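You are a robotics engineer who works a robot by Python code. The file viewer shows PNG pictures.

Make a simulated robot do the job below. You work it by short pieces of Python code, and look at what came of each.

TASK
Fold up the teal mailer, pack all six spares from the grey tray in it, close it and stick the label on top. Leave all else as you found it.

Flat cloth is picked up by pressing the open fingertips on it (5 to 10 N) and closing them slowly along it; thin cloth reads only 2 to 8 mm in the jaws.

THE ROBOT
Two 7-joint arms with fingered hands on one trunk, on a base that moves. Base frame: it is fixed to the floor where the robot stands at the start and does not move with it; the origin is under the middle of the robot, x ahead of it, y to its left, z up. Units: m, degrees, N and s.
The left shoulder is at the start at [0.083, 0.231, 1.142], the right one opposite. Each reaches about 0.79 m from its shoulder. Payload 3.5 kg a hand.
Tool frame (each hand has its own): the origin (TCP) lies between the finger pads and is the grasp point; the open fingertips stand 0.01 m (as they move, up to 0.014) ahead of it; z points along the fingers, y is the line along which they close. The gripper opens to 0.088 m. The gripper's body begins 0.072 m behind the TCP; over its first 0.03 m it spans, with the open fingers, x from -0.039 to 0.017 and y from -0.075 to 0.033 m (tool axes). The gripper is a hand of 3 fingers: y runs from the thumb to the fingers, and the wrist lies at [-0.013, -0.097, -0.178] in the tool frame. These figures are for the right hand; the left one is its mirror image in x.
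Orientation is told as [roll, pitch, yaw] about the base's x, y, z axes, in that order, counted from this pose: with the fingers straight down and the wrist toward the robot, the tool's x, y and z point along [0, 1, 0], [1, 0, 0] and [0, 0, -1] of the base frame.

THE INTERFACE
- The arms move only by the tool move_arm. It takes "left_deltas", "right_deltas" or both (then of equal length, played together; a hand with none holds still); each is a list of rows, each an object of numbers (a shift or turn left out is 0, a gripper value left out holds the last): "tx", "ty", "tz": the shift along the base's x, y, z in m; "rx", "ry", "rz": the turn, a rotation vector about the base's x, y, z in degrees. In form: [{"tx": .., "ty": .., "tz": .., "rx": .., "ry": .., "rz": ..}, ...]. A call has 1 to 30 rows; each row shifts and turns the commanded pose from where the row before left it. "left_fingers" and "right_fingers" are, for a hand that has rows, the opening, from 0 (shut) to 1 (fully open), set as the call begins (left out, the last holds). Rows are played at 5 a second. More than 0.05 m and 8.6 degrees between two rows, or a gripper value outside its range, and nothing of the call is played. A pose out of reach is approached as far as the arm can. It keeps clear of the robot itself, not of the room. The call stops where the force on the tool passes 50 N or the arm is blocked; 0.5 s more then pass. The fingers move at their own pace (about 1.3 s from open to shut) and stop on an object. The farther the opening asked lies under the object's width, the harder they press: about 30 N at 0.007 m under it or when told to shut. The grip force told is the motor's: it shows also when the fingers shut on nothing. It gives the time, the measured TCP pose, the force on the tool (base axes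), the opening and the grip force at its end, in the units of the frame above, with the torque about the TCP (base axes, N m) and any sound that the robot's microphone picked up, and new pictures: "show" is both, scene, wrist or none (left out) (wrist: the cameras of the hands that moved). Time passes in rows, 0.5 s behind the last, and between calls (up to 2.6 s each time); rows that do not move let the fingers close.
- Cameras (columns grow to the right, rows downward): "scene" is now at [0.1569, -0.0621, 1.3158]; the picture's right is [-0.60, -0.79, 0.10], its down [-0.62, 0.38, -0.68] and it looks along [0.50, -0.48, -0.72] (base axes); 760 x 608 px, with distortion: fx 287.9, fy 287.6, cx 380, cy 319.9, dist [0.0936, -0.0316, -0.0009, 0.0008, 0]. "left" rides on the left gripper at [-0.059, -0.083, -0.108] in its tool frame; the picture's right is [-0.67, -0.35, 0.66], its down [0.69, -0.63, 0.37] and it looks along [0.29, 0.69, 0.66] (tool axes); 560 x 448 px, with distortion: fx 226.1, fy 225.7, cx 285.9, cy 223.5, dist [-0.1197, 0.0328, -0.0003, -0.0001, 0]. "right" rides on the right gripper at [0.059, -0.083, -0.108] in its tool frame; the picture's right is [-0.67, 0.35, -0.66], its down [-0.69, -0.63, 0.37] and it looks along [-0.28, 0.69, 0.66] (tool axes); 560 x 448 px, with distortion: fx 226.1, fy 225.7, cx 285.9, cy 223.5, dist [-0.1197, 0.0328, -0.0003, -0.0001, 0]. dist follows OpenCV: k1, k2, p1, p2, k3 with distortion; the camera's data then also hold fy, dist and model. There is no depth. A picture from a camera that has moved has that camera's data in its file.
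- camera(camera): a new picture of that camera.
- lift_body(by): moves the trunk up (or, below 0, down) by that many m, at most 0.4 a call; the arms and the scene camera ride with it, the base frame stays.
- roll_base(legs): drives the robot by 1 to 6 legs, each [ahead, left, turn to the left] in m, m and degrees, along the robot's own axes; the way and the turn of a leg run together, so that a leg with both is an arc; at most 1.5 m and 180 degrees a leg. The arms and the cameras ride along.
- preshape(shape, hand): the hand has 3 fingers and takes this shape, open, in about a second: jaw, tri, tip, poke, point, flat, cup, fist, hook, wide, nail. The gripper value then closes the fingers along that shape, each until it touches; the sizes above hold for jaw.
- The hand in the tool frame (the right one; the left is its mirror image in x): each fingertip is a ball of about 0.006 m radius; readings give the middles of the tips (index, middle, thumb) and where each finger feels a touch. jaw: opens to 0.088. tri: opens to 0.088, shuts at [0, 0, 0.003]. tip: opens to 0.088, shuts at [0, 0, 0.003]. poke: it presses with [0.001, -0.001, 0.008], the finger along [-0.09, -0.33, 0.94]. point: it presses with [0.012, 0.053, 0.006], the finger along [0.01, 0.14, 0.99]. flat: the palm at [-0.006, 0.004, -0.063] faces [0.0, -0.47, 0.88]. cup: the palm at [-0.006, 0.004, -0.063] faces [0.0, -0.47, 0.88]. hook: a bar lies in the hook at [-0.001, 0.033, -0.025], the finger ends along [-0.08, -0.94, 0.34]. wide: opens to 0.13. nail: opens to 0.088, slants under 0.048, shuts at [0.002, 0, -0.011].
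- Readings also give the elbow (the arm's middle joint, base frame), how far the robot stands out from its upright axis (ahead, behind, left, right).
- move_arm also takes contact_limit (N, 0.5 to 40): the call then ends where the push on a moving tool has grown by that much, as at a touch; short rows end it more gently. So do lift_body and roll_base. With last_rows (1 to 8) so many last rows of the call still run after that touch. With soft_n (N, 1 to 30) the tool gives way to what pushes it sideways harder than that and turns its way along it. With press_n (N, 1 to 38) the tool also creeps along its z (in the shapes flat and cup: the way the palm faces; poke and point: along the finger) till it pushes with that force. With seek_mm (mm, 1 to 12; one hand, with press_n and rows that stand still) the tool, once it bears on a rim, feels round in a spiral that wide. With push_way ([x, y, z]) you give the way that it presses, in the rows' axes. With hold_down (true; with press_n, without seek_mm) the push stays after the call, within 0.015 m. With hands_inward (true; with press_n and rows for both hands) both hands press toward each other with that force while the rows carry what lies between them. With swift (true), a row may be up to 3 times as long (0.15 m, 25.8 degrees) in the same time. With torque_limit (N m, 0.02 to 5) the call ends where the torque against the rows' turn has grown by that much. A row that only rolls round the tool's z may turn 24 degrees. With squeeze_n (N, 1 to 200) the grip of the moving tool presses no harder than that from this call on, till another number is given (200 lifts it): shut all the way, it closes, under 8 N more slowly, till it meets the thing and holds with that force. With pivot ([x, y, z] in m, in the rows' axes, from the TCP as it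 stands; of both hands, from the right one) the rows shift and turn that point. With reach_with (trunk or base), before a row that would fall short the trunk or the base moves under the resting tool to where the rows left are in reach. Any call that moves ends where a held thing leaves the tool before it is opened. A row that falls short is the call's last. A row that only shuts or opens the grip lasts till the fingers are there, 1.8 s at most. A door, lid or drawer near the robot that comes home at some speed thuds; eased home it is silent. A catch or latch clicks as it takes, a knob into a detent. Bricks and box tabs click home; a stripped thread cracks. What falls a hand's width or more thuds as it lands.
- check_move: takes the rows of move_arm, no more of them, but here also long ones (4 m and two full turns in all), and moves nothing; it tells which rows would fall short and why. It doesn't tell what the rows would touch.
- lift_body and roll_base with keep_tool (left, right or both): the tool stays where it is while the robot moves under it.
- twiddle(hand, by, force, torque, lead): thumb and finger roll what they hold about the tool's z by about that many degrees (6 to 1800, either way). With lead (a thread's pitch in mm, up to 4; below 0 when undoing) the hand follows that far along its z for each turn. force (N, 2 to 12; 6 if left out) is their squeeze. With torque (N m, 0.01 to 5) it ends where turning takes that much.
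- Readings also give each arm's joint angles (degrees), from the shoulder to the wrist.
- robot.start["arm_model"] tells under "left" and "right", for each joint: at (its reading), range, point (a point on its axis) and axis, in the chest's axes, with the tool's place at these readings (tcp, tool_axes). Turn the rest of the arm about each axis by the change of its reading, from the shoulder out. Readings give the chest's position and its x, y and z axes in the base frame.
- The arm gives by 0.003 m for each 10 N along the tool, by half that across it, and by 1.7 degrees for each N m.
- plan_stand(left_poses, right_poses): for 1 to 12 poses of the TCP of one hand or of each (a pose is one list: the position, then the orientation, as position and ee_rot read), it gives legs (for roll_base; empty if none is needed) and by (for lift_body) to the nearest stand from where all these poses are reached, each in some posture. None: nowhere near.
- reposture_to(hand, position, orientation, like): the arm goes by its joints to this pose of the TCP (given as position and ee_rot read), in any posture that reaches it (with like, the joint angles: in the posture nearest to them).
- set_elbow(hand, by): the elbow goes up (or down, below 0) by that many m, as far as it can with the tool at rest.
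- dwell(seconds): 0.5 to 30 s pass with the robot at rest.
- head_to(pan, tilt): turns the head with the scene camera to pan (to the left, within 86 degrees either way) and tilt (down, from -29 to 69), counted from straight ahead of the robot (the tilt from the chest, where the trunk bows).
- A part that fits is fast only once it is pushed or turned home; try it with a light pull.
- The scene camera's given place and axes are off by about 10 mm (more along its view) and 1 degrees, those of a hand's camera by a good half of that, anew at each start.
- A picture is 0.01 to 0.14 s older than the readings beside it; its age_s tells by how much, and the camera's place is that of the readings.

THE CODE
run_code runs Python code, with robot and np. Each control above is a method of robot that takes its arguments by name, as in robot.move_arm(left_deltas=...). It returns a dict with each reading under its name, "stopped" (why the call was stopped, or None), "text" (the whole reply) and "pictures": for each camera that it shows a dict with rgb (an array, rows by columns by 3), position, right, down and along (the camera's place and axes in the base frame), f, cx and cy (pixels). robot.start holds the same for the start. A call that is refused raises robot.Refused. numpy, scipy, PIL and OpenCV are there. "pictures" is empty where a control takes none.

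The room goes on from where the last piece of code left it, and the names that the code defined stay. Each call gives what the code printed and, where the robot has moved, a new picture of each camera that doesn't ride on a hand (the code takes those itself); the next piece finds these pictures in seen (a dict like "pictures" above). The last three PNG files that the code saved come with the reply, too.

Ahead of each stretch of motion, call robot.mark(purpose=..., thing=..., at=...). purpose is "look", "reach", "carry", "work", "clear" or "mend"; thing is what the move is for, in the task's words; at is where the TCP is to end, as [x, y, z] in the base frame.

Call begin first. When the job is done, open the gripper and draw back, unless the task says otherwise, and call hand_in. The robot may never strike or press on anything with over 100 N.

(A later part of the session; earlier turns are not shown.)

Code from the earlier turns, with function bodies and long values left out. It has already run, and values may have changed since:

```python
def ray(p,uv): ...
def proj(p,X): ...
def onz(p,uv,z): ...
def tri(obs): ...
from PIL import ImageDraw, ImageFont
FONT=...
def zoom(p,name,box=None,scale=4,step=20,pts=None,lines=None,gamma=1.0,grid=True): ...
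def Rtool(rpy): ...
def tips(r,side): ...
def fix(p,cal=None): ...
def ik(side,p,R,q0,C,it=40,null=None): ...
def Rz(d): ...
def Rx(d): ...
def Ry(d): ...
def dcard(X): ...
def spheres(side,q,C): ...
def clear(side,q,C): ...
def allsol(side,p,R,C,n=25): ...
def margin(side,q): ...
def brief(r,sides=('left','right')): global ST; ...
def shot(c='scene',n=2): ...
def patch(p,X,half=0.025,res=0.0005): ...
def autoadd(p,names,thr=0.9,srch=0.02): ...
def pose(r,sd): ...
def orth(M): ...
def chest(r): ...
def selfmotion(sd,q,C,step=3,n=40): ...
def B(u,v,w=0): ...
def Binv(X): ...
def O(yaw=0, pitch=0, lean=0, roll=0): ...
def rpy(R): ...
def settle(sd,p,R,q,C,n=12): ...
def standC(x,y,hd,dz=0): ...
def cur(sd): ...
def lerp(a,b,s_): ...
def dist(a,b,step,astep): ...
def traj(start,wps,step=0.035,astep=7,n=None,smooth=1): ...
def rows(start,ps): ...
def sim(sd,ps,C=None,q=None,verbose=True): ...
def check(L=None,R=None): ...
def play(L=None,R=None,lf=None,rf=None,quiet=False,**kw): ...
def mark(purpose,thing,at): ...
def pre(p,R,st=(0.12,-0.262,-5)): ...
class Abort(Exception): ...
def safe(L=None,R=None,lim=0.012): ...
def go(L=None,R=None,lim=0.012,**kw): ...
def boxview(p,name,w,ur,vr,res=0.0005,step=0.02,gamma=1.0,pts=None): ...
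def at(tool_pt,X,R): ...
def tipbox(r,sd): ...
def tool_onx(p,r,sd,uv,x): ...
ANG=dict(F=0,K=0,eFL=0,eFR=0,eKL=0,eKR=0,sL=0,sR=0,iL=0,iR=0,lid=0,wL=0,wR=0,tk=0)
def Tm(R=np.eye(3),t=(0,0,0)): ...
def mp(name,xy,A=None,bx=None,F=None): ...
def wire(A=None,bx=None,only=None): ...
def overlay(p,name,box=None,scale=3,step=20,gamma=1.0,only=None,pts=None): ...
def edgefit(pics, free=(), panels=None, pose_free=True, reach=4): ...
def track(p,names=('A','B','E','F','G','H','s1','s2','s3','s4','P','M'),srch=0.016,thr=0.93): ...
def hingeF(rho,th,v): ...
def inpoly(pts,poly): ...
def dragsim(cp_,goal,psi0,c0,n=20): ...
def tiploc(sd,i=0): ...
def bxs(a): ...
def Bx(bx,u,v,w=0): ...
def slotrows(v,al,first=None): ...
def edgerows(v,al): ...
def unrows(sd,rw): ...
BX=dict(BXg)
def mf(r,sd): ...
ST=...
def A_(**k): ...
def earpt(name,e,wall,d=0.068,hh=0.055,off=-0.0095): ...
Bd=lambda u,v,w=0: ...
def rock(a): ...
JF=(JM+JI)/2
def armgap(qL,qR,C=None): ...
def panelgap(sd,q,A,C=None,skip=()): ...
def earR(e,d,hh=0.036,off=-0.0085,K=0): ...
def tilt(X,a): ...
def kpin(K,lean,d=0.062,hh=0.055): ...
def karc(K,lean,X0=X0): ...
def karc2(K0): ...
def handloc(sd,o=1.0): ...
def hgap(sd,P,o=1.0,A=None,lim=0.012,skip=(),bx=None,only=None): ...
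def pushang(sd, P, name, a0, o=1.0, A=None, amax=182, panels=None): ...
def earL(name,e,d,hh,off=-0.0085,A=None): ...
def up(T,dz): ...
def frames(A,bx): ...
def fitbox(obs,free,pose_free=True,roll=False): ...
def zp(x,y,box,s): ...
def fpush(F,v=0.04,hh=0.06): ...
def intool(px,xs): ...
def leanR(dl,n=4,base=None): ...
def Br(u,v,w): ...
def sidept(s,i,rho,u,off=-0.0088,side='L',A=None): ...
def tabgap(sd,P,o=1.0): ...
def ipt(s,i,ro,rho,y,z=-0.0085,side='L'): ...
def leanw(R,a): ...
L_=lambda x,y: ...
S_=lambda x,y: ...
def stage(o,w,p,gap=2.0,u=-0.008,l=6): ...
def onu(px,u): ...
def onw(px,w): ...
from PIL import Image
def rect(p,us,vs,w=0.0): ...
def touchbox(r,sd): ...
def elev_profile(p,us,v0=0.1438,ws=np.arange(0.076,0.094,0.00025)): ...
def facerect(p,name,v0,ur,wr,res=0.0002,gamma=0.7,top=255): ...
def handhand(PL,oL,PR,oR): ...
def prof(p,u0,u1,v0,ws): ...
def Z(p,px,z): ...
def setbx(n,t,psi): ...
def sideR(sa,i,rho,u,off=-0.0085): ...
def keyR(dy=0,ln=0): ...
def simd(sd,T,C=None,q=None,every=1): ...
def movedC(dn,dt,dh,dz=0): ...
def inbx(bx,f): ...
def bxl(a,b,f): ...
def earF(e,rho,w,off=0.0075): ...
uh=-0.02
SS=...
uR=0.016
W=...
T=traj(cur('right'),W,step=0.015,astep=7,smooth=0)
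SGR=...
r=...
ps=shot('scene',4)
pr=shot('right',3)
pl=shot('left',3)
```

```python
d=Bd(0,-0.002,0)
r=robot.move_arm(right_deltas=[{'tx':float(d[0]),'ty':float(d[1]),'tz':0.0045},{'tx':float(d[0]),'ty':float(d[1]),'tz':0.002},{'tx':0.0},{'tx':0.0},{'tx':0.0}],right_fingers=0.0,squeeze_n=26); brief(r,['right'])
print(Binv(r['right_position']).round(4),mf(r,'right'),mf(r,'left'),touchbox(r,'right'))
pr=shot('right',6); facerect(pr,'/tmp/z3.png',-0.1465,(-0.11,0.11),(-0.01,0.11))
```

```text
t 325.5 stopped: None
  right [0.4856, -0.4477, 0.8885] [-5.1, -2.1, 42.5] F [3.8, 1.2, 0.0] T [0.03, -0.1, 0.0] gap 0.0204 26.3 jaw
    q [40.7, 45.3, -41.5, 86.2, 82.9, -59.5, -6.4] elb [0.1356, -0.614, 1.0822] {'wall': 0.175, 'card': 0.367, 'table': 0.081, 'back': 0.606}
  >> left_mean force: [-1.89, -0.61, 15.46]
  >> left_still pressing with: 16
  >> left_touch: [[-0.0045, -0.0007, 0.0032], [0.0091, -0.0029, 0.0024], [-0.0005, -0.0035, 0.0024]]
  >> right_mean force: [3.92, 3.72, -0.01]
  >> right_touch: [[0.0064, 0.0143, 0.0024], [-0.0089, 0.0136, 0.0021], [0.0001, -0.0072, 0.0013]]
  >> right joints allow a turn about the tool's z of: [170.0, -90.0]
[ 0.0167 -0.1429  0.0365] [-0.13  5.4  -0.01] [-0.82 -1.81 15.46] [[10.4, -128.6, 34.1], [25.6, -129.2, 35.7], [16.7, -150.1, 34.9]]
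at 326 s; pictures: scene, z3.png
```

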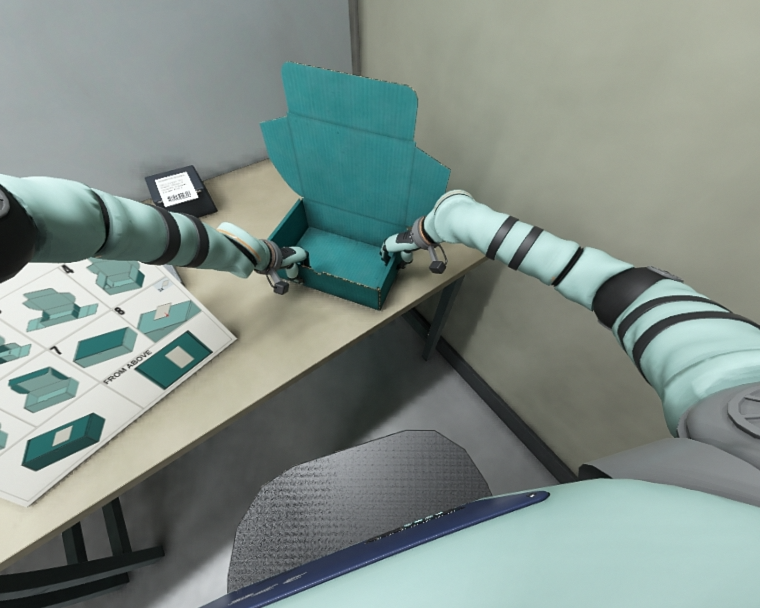

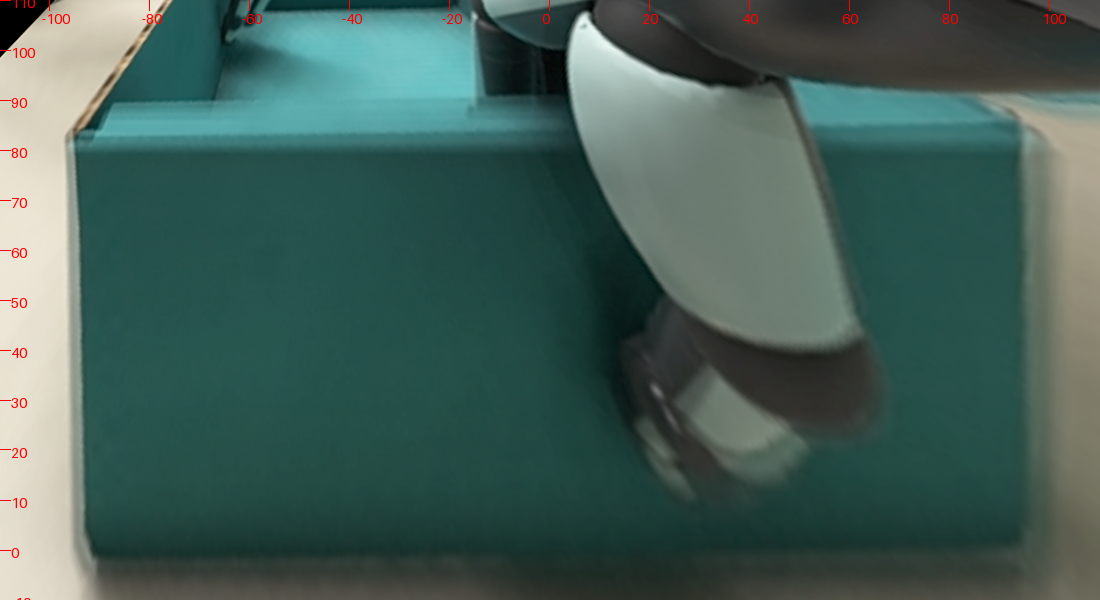

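```python
r=robot.dwell(seconds=0.5); brief(r,['right'])
print(Binv(r['right_position']).round(4),mf(r,'right'),mf(r,'left'),touchbox(r,'right'))
pr=shot('right',6); facerect(pr,'/tmp/z3.png',-0.1465,(-0.11,0.11),(-0.01,0.11))
```

```text
t 326.6 stopped: None
  right [0.4837, -0.4497, 0.8868] [-5.1, -2.0, 42.6] F [-2.2, -1.7, 0.2] T [0.03, -0.03, 0.03] gap 0.0131 26.4 jaw
    q [40.6, 45.4, -41.6, 86.1, 83.1, -59.7, -6.6] elb [0.1353, -0.6141, 1.0834] {'wall': 0.176, 'card': 0.366, 'table': 0.08, 'back': 0.606}
  >> left_mean force: [0.08, 1.54, 15.89]
  >> left_still pressing with: 16
  >> left_touch: [[-0.0047, -0.0004, 0.0031], [0.0089, -0.0038, 0.0019], [-0.0015, -0.004, 0.0022]]
  >> right_mean force: [-2.21, -1.77, -0.04]
  >> right_touch: [[0.0018, 0.0057, 0.0012], [-0.0087, 0.0059, 0.0013], [-0.0004, -0.0027, 0.0]]
[ 0.0169 -0.1457  0.0348] [-0.17 -2.83 -0.04] [-1.09  1.09 15.89] [[15.1, -139.9, 33.6], [25.6, -139.7, 34.5], [17.3, -148.4, 34.7]]
at 327 s; pictures: scene, z3.png
```

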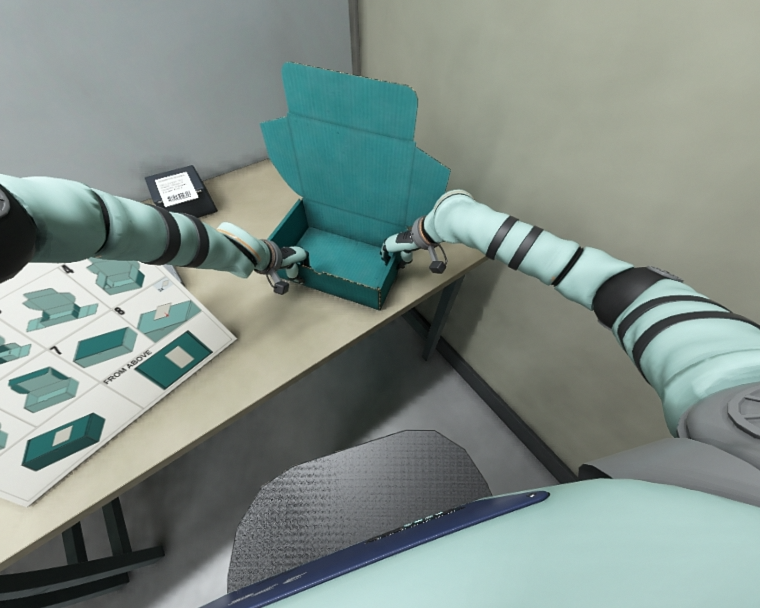

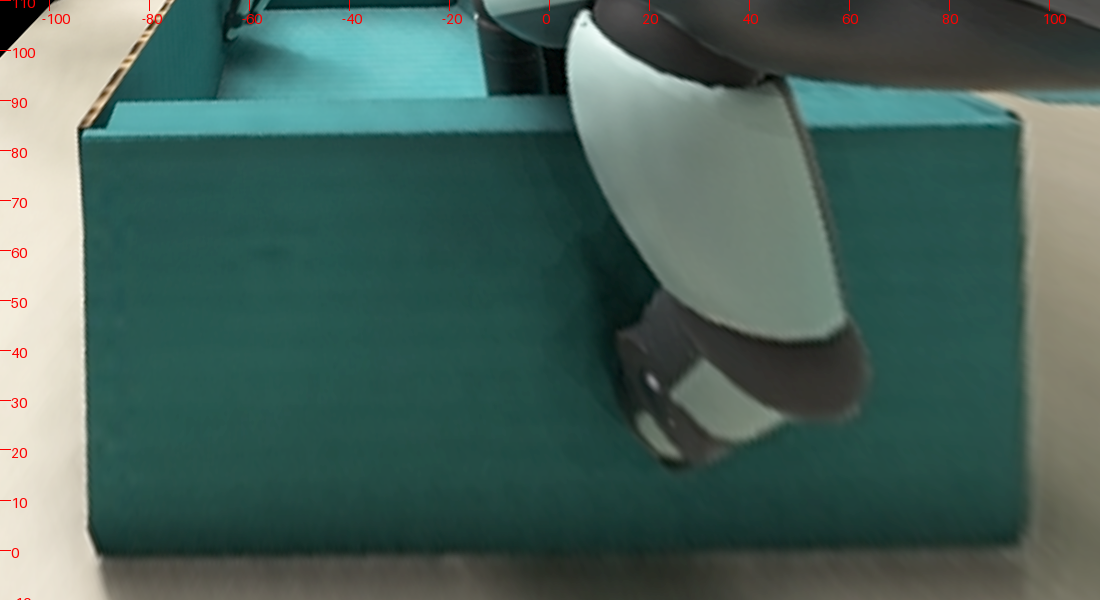

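```python
BX['c']=BX['c']+Bd(0.001,-0.0045,0); ANG.update(iR=179,sR=90)
P0=cur('left'); Rp=O(8,1,0)
LIs=np.array([-0.005,0.006,0.003]); LTs=np.array([0,-0.007,0.003]); LPs=(LIs+LTs)/2
Ph=at(LPs,B(-0.068,-0.1358,0.086+0.006+0.008),Rp)
Pu=(P0[0]+Bd(0,-0.005,0.09),P0[1])
T1=up(traj(P0,[Pu],step=0.025),0.007); T1=[(P0[0]+[0,0,0.004],P0[1]),(P0[0]+[0,0,0.008],P0[1])]+T1
T2=traj(Pu,[(B(-0.08,-0.07,0.118),O(3,1,0)),Ph],step=0.03)
print(handhand(Ph,0,cur('right'),0.05),hgap('left',Ph,0,lim=0.02))
q=sim('left',T1+T2); print(armgap(q,ST['right_joint angles']))
mark('reach','teal mailer: top of the right inner wall',Ph[0])
r=go(L=T1,lf=0.35,quiet=True)
T2=traj(cur('left'),[(B(-0.08,-0.07,0.118),O(3,1,0)),Ph],step=0.03)
r=go(L=T2+[T2[-1]],lf=0.0); print(tipbox(r,'left'),r['left_fingertips'],touchbox(r,'right'),mf(r,'right') if 'right_mean force' in r else r['right_force'])
pl=shot('left',6); overlay(pl,'/tmp/z2.png',box=(200,150,400,350),scale=5,step=20,gamma=0.7,only=['F','sR','iR'])
pr=shot('right',6); facerect(pr,'/tmp/z3.png',-0.1438,(-0.11,0.11),(-0.01,0.12))
```

```text
(np.float64(27.9), 'index35', 'palm') {'eFR': (15.7, 'index0'), 'sR': (11.9, 'index0'), 'tR': (9.7, 'index0'), 'iR': (11.1, 'thumb0')}
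sim left 13 rows, err 0.000 margin 6 {'wall': 0.393, 'card': 0.091, 'table': 0.069, 'back': 0.487} [ 104.   11. -109.   81.   71.  -49.  101.] [ 0.36 -0.07  1.29]
(0.035, (np.int64(13), np.int64(10)))
sim left 6 rows err 0.000 margin 6 {'wall': 0.511, 'card': 0.091, 'table': 0.069, 'back': 0.487} [ 114.   23. -141.   79.   44.    6.   92.] [ 0.36 -0.01  1.35]
t 328.2 stopped: None
  >> right_touch: [[0.0028, 0.0067, 0.0018], [-0.0105, 0.0071, 0.0014], [-0.0006, -0.0032, -0.0001]]
  >> left joints allow a turn about the tool's z of: [60.0, -130.0]
sim left 8 rows err 0.000 margin 9 {'wall': 0.393, 'card': 0.155, 'table': 0.145, 'back': 0.515} [ 100.   13. -104.   82.   70.  -54.   99.] [ 0.36 -0.06  1.27]
t 330.2 stopped: None
  left [0.4347, -0.3832, 0.9555] [0.0, -1.0, -39.9] F [0.1, -0.8, 0.2] T [-0.02, 0.01, 0.0] gap 0.0001 30.6 jaw
    q [113.0, 8.2, -119.1, 83.2, 71.2, -39.2, 107.6] elb [0.3412, -0.091, 1.323] {'wall': 0.394, 'card': 0.295, 'table': 0.149, 'back': 0.641}
  >> right_touch: [[0.0042, 0.0073, 0.0022], [-0.0114, 0.006, 0.001], [-0.0015, -0.0037, 0.0009]]
  >> left joints allow a turn about the tool's z of: [20.0, -30.0]
    box left [-0.0663 -0.1329  0.1035] miss mm [ 1.3 -0.9  0.5]
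[[-0.0652, -0.1382, 0.1013], [-0.0678, -0.1238, 0.1018], [-0.0654, -0.1299, 0.1038]] [[-0.0054, 0.0003, 0.0022], [0.0092, -0.0002, 0.0017], [0.0028, 0.0013, -0.0003]] [[12.6, -131.2, 33.4], [28.0, -132.5, 35.9], [18.2, -142.2, 34.8]] [1.0, 0.1, -0.4]
at 330 s; pictures: scene, z2.png, z3.png
```

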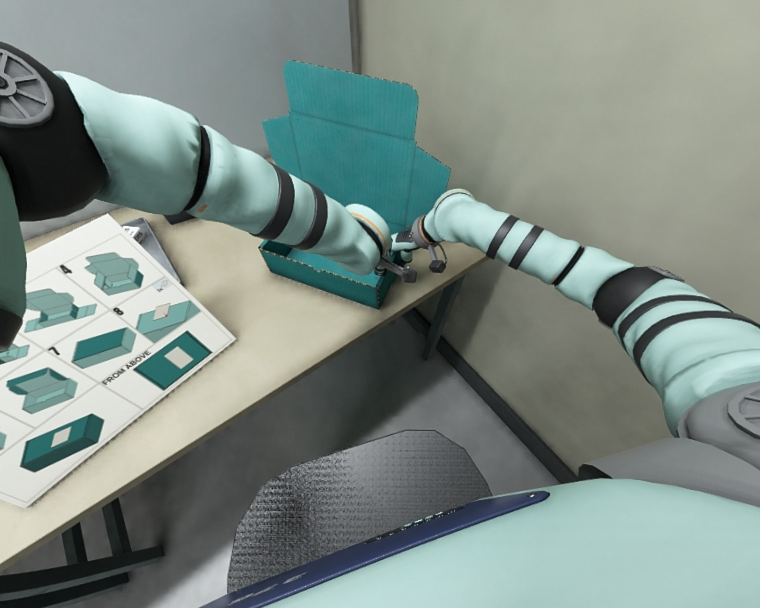

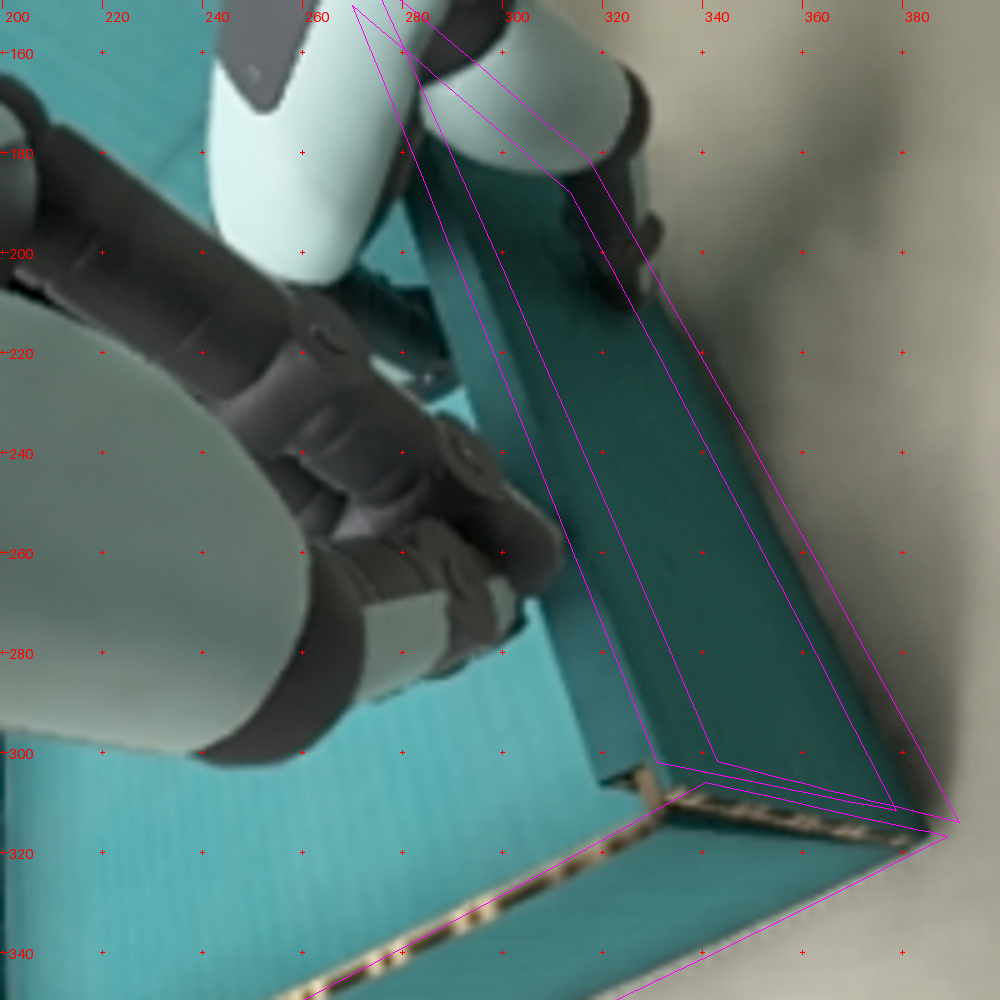

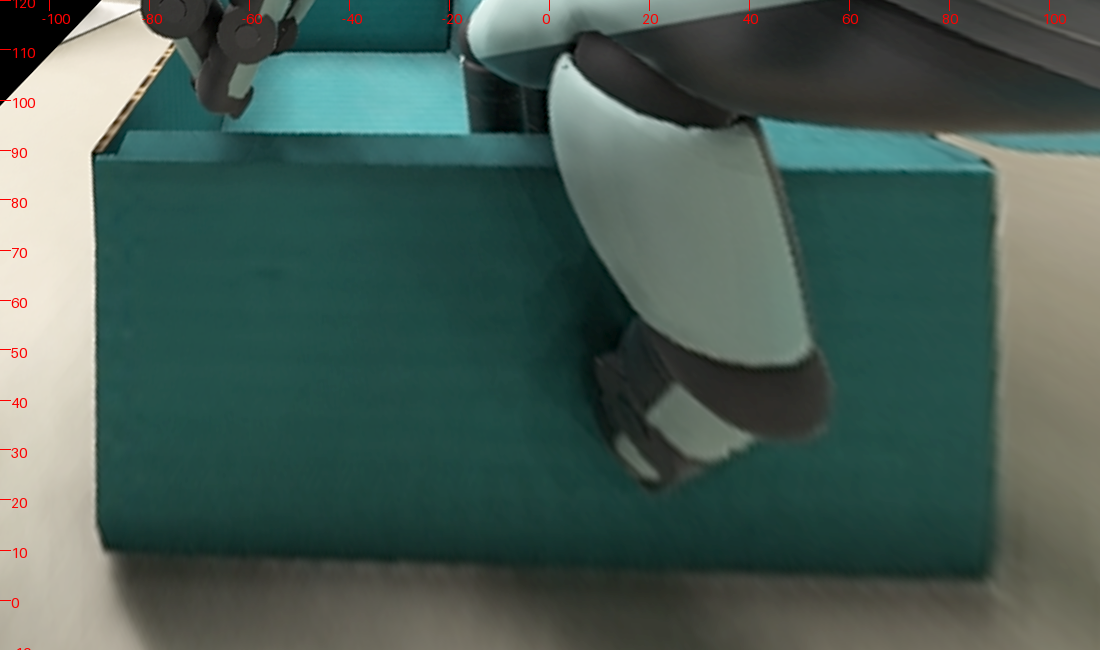

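```python
pfr=fix(pr); pfl=fix(pl)
def rpx(u,w,v=-0.1438): return proj(pfr,B(u,v,w)[None])[0]
for nm,pL,pR in (('crest front',(319.6,305.5),rpx(-0.0845,0.0938)),('outer top front',(333.5,308),rpx(-0.091,0.0885)),('outer bottom front',(385,315),rpx(-0.0895,0.0105))):
    X,res=tri([(pfl,np.array(pL)),(pfr,np.array(pR))]); print(nm,Binv(X).round(4),res)
tp=tips(ST,'left'); print(proj(pfl,tp).round(1),proj(pfr,tp).round(1))
for px in ((319.6,305.5),(308,270),(293,228),(281,190)): print(Binv(onz(pfl,np.array(px),0.852+0.0875)).round(4))
zoom(pr,'/tmp/z1.png',box=(170,50,270,130),scale=10,step=10,gamma=0.7,pts=proj(pfr,tp))
zoom(pl,'/tmp/z2.png',box=(270,230,350,320),scale=10,step=10,gamma=0.7,pts=proj(pfl,tp))
print(Binv(ST['right_position']),ST['right_ee_rot'])
```

```text
crest front [-0.0886 -0.1305  0.0868] [1.1, 1.4]
outer top front [-0.0932 -0.1373  0.085 ] [1.2, 1.6]
outer bottom front [-0.091  -0.1388  0.0037] [0.7, 1.0]
[[303.1 259.3]
 [286.  275.4]
 [290.2 266. ]] [[269.1 100.1]
 [278.5  88.5]
 [280.3  92.2]]
[-0.0884 -0.1304  0.0875]
[-0.0645 -0.1312  0.0875]
[-0.028  -0.1316  0.0875]
[ 0.0155 -0.1335  0.0875]
[ 0.0166 -0.1386  0.0357] [-4.8, -2.0, 42.4]
at 330 s; pictures: z1.png, z2.png
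```

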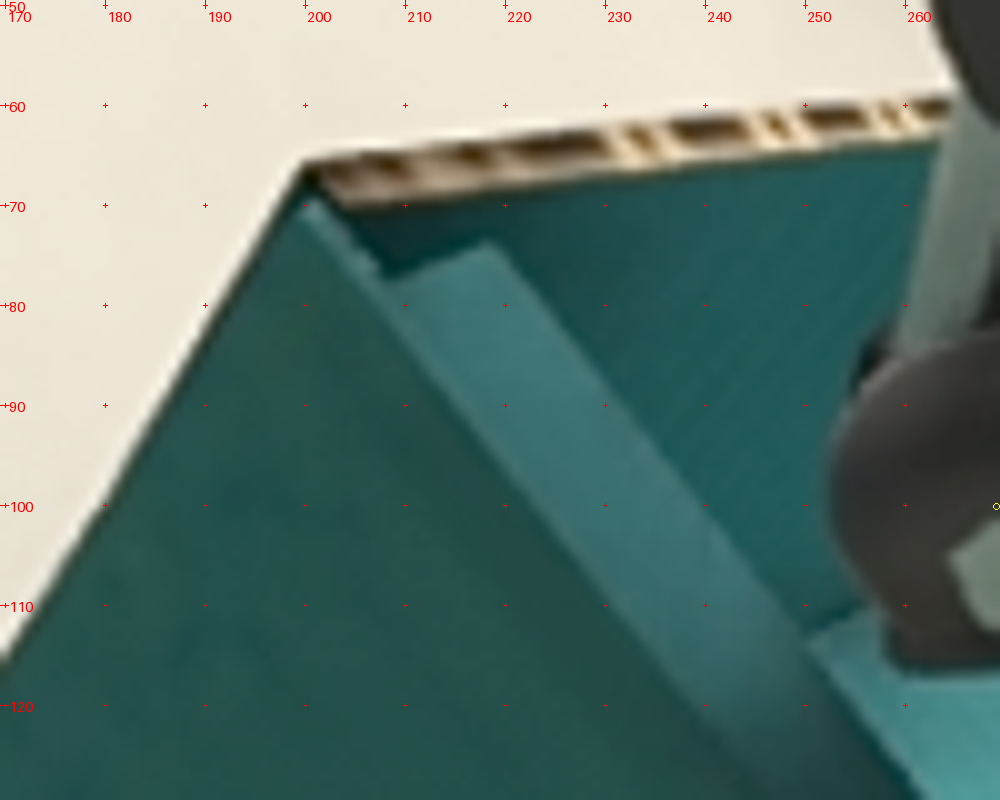

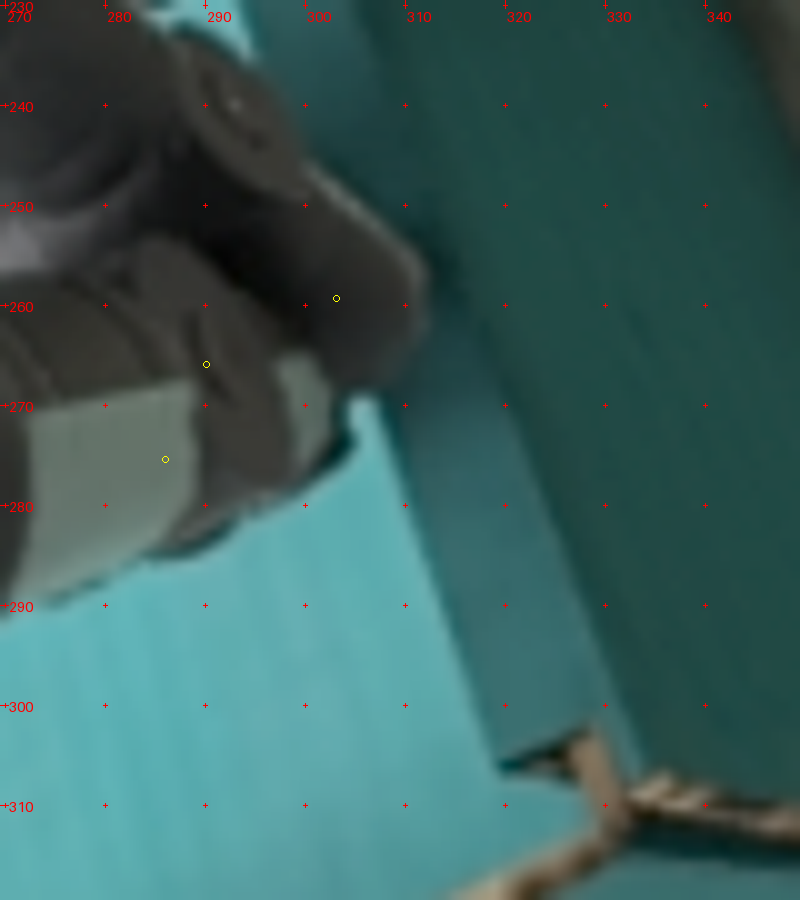

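```python
mark('work','teal mailer: right tabs into their slots',cur('left')[0]+Bd(0,0.0055,-0.012))
r=robot.move_arm(right_deltas=[{'tz':-0.003},{'tx':0.0}],right_fingers=0.0,squeeze_n=13); brief(r,[]); print(r['right_force'],touchbox(r,'right'),Binv(r['right_position']).round(4))
P0=cur('left'); T=[(P0[0]+Bd(0,0.0045,-0.003),P0[1]),(P0[0]+Bd(0,0.0052,-0.007),P0[1])]
r=play(L=T+[T[-1]],quiet=True); print(tipbox(r,'left'),touchbox(r,'left'),r['left_force'])
pl=shot('left',4); zoom(pl,'/tmp/z2.png',box=(270,230,350,320),scale=10,step=10,gamma=0.7,pts=proj(fix(pl),tips(ST,'left')))
pr=shot('right',4); zoom(pr,'/tmp/z1.png',box=(190,55,300,145),scale=9,step=10,gamma=0.7,pts=proj(fix(pr),tips(ST,'left')))
```

```text
t 331.2 stopped: None
  >> right_touch: [[0.0045, 0.0062, 0.0024], [-0.0092, 0.0051, 0.0001], [-0.0017, -0.004, 0.0007]]
  >> right joints allow a turn about the tool's z of: [60.0, -90.0]
[-0.2, 0.3, 2.5] [[11.8, -132.8, 32.3], [25.3, -134.0, 35.7], [17.9, -143.1, 34.2]] [ 0.0161 -0.1391  0.0349]
t 332.1 stopped: None
  >> right_touch: [[0.0063, 0.0065, 0.003], [-0.01, 0.0058, 0.0002], [-0.0007, -0.004, 0.0014]]
  >> left joints allow a turn about the tool's z of: [20.0, -50.0]
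[[-0.0689, -0.1337, 0.0926], [-0.0689, -0.1191, 0.0935], [-0.0649, -0.1266, 0.0947]] [] [0.9, 0.5, 0.2]
at 332 s; pictures: scene, z2.png, z1.png
```

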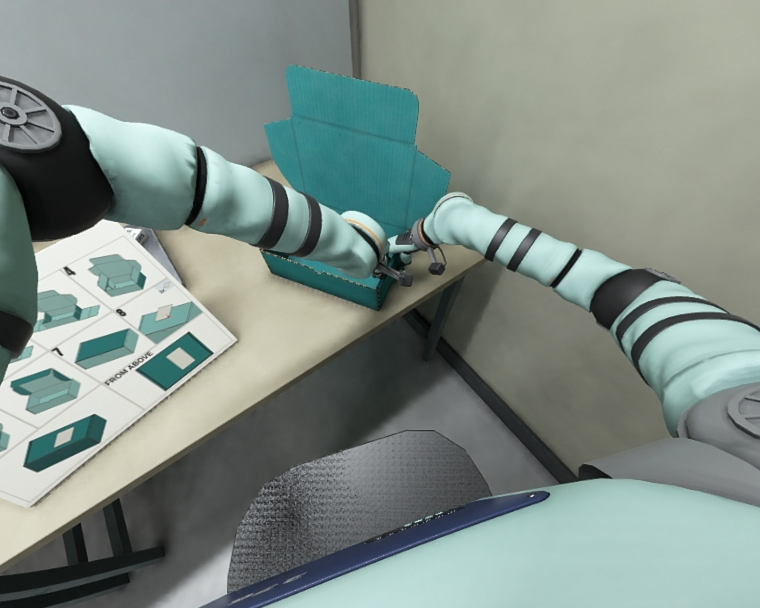

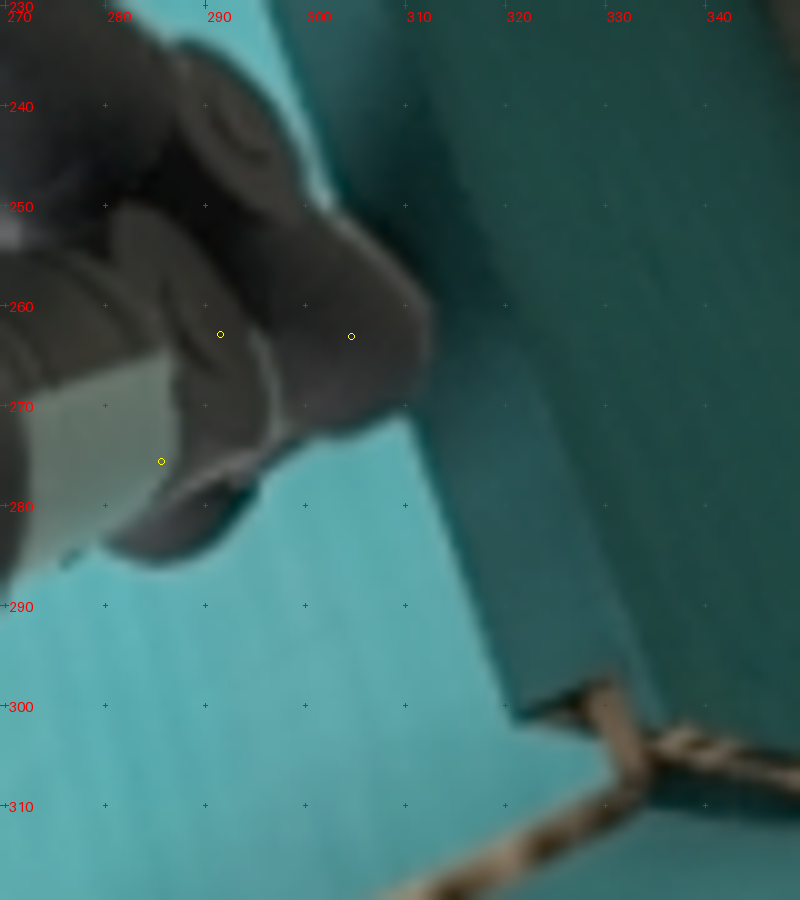

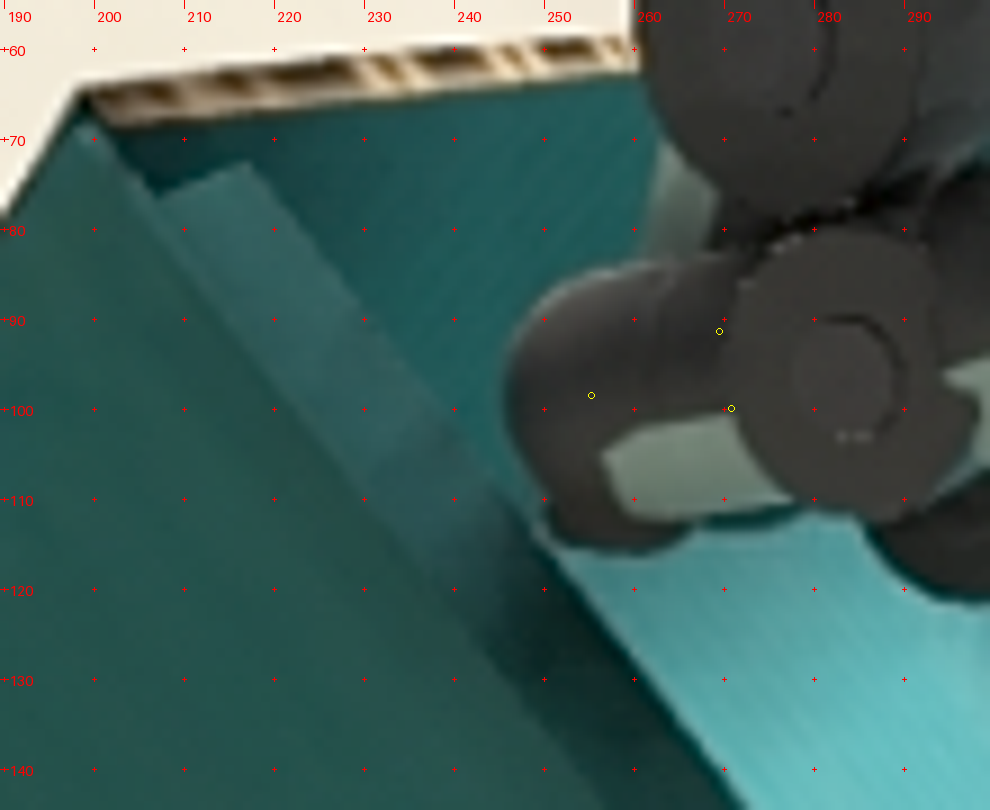

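```python
pfl=fix(pl)
print([Binv(onz(pfl,np.array(px),0.852+0.0860)).round(4) for px in ((321,301.5),(310.5,271),(303,250))])
r=robot.move_arm(left_deltas=[{'tz':-0.003},{'tz':-0.004},{'tz':-0.004},{'tz':-0.003},{'tz':-0.003},{'tx':0.0},{'tx':0.0}]); brief(r)
print(tipbox(r,'left'),touchbox(r,'left'),mf(r,'left'),mf(r,'right'),touchbox(r,'right'))
pl=shot('left',4); zoom(pl,'/tmp/z2.png',box=(270,230,350,320),scale=10,step=10,gamma=0.7,pts=proj(fix(pl),tips(ST,'left')))
pr=shot('right',4); zoom(pr,'/tmp/z1.png',box=(190,55,300,145),scale=9,step=10,gamma=0.7,pts=proj(fix(pr),tips(ST,'left')))
```

```text
[array([-0.0907, -0.1314,  0.086 ]), array([-0.0714, -0.1319,  0.086 ]), array([-0.0558, -0.1322,  0.086 ])]
t 333.5 stopped: None
  left [0.4388, -0.3807, 0.9436] [-0.1, -1.4, -39.8] F [2.5, -2.4, 27.7] T [-0.08, 0.13, 0.02] gap 0.0001 29.3 jaw
    q [107.1, 8.9, -116.3, 80.8, 68.0, -41.8, 105.8] elb [0.3489, -0.0836, 1.3015] {'wall': 0.396, 'card': 0.276, 'table': 0.135, 'back': 0.635}
  right [0.4837, -0.4481, 0.8866] [-4.7, -2.0, 42.1] F [1.5, 0.0, 2.4] T [-0.04, 0.04, 0.0] gap 0.0104 13.2 jaw
    q [40.4, 44.7, -41.7, 84.9, 82.9, -59.0, -7.2] elb [0.1358, -0.6121, 1.0855] {'wall': 0.177, 'card': 0.367, 'table': 0.077, 'back': 0.606}
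  >> left_mean force: [3.59, -2.5, 28.74]
  >> left_touch: [[-0.0031, -0.0024, 0.0031], -, -]
  >> right_mean force: [1.63, -0.66, 2.14]
  >> right_touch: [[0.0046, 0.0065, 0.0038], [-0.0093, 0.006, 0.0013], [-0.0015, -0.0028, 0.001]]
  >> left joints allow a turn about the tool's z of: [30.0, -50.0]
  >> heard: click, click
[[-0.0676, -0.1342, 0.09], [-0.0669, -0.1191, 0.0899], [-0.0649, -0.127, 0.0918]] [[-67.3, -131.6, 88.4], None, None] [ 4.26  0.99 28.74] [1.58 0.77 2.14] [[10.4, -133.4, 30.7], [24.1, -134.1, 34.3], [16.3, -142.9, 33.6]]
at 334 s; pictures: scene, z2.png, z1.png
```

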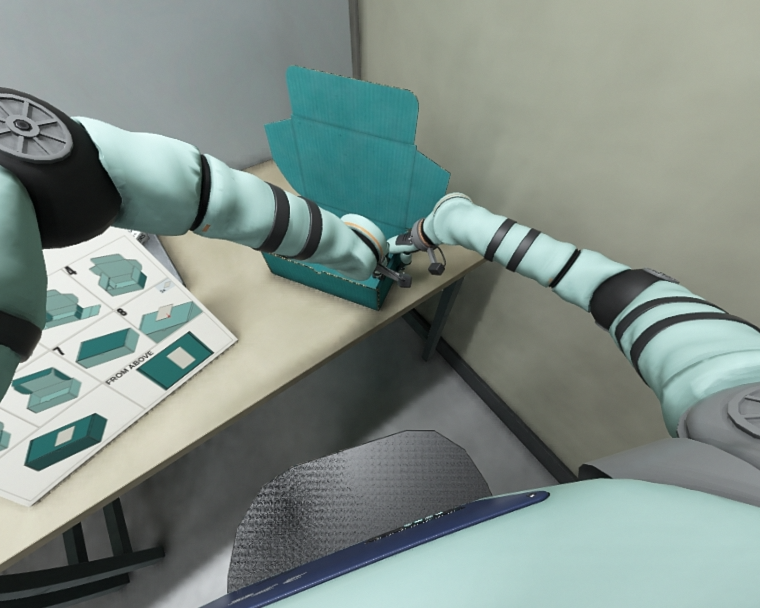

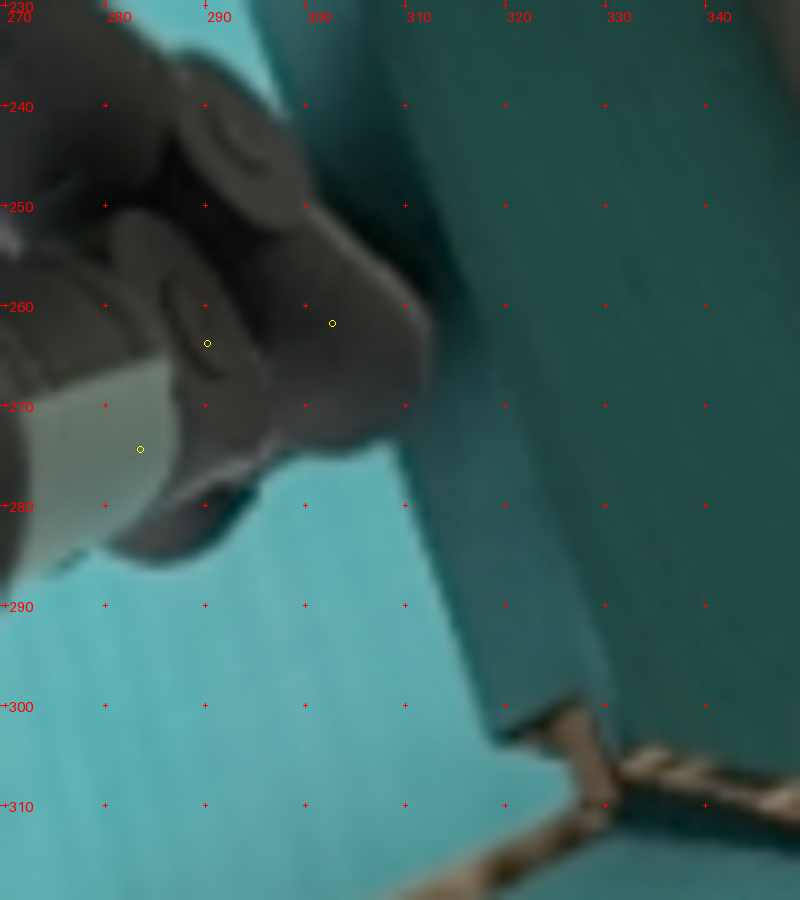

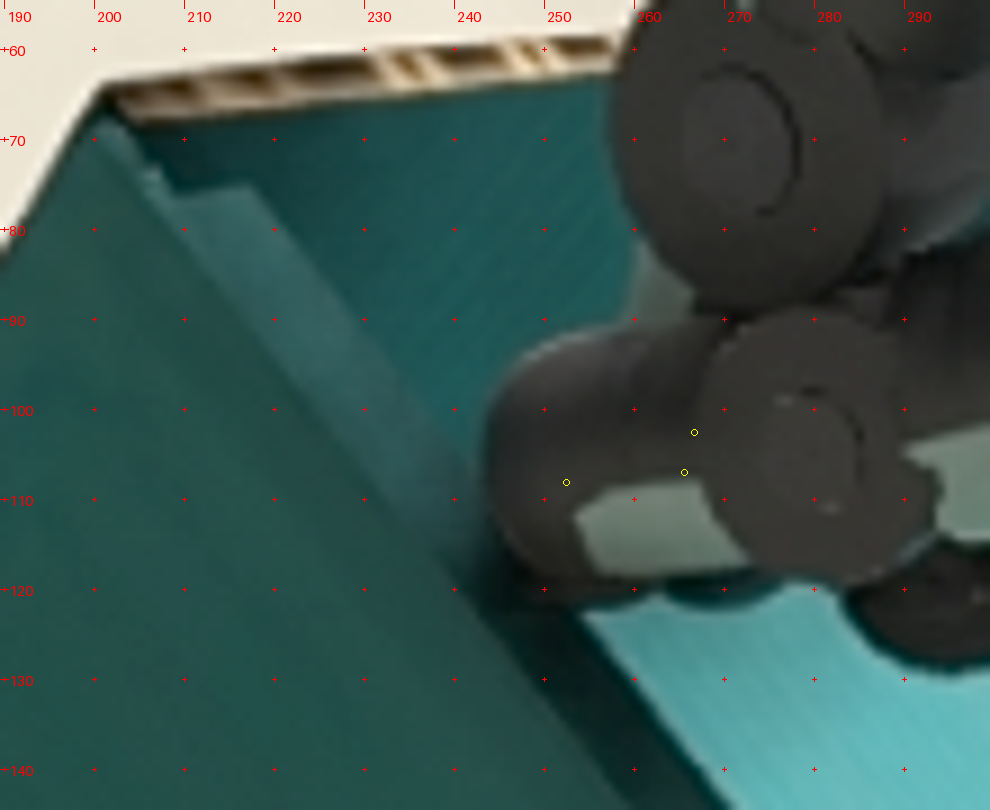

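```python
ANG.update(iR=180,sR=90,eFR=90,eKR=90,eFL=90,eKL=90)
names=['Lf','Rf','R3','L4','R4','R5','L5','R6','L8','R8','L9','R9']
W_,H_=420,336
M=Image.new('RGB',(W_*4,H_*3))
for i,nm in enumerate(names):
    im=Image.fromarray(globals()[nm]['rgb']).resize((W_,H_)); ImageDraw.Draw(im).text((5,5),nm,fill='red',font=FONT); M.paste(im,((i%4)*W_,(i//4)*H_))
M.save('/tmp/z1.png')
print([k for k in robot.start.keys()])
print(robot.start['text'][:1500])
```

```text
['stopped', 'text', 'clock', 'left_position', 'left_ee_rot', 'left_force', 'left_wrist_torque', 'left_finger_gap', 'left_grasp_force', 'left_shape', 'left_fingertips', 'left_joint angles', 'left_elbow', 'right_position', 'right_ee_rot', 'right_force', 'right_wrist_torque', 'right_finger_gap', 'right_grasp_force', 'right_shape', 'right_fingertips', 'right_joint angles', 'right_elbow', 'trunk travel left (down, up)', 'robot x, y, heading', 'stands out', 'chest position', 'chest axes', 'head pan, tilt', 'pictures', 'arm_model']
clock: 0.0
left_position: [0.4682, -0.0382, 1.1537]
left_ee_rot: [0.0, 0.1, 0.0]
left_force: [0.1, 0.1, 0.1]
left_wrist_torque: [-0.02, 0.04, -0.01]
left_finger_gap: 0.0876
left_grasp_force: 0.1
left_shape: jaw
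left_fingertips: [[-0.0048, 0.0486, 0.0017], [0.0093, 0.0496, 0.003], [0.0002, -0.0503, 0.0014]]
left_joint angles: [122.5, 37.4, -67.4, 97.9, 121.5, -120.1, 127.2]
left_elbow: [0.351, 0.2563, 1.2805]
right_position: [0.3142, -0.4212, 0.9789]
right_ee_rot: [0.0, 0.1, 0.0]
right_force: [0.7, -0.2, 0.1]
right_wrist_torque: [0.01, 0.02, -0.03]
right_finger_gap: 0.0875
right_grasp_force: 0.1
right_shape: jaw
right_fingertips: [[0.0052, 0.0496, 0.0023], [-0.0097, 0.0494, 0.0029], [-0.0002, -0.0498, 0.0009]]
right_joint angles: [-57.6, 75.8, 68.7, 139.1, 98.9, -67.7, 46.6]
right_elbow: [-0.0563, -0.52, 1.1509]
trunk travel left (down, up): [-0.2, 0.255]
robot x, y, heading: [-0.0005, -0.0003, 0.0]
stands out: [0.533, 0.23, 0.315, 0.587]
chest position: [0.024, -0.002, 1.1212]
chest axes: [[0.9849, 0.0003, -0.173], [0.0, 1.0, 0.0016], [0.173, -0.0016, 0.9849]]
head pan, tilt: [-37.8, 38.6]
at 334 s; pictures: z1.png
```

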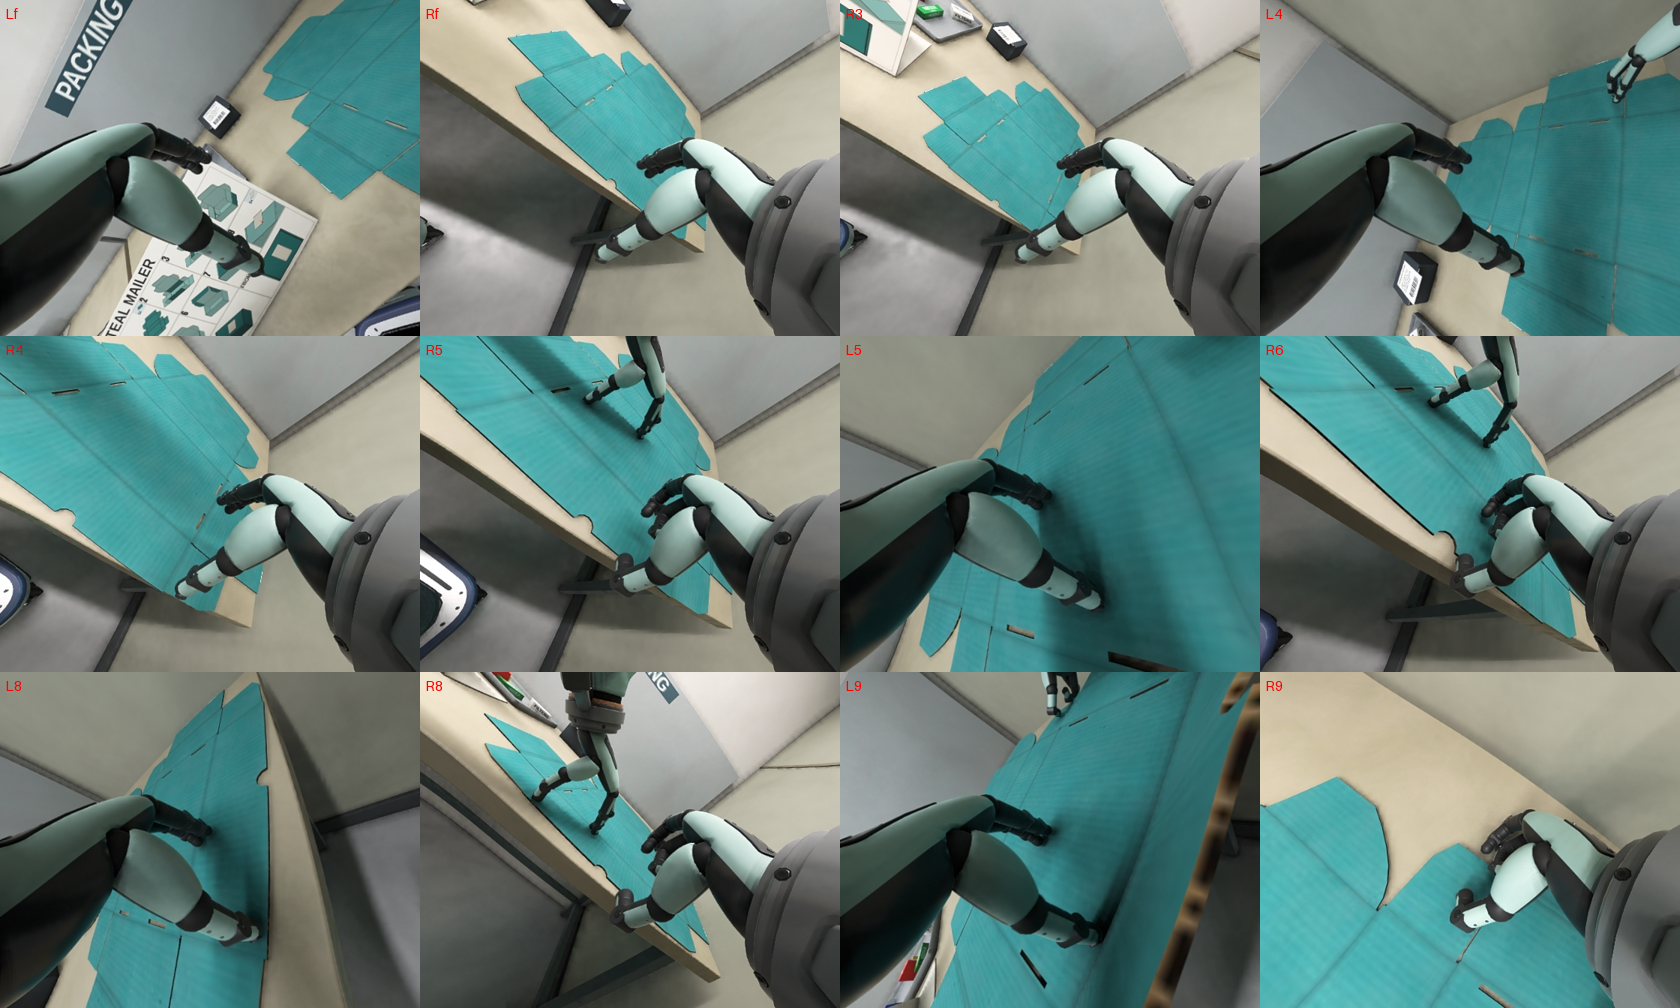

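```python
Rt=Rtool([5.6,-1.5,-96.6]); Pt=np.array([0.498,-0.2632,0.8738])
Rn_,Pn_=cur('left')[1],cur('left')[0]
pold=dict(pl); 
for k in ('right','down','along'): pold[k]=Rt@Rn_.T@np.array(pl[k])
pold['position']=Pt+Rt@Rn_.T@(np.array(pl['position'])-Pn_)
pfo=fix(pold)
for px in ((1066,2),(1057,40),(1058,90),(1053,140),(1056,172)):
    d=ray(pfo,np.array(px)/2.0); o=pfo['position']
    print(px,[ (o+d*(y-o[1])/d[1]).round(3).tolist() for y in (-0.27,-0.35)])
Image.open('/tmp/now_l.png').crop((820,0,1120,300)).resize((900,900)).save('/tmp/z1.png')
```

```text
(1066, 2) [[0.314, -0.27, 0.841], [0.193, -0.35, 0.732]]
(1057, 40) [[0.315, -0.27, 0.833], [0.196, -0.35, 0.716]]
(1058, 90) [[0.313, -0.27, 0.816], [0.192, -0.35, 0.684]]
(1053, 140) [[0.314, -0.27, 0.798], [0.194, -0.35, 0.65]]
(1056, 172) [[0.312, -0.27, 0.781], [0.191, -0.35, 0.619]]
at 334 s; pictures: z1.png
```

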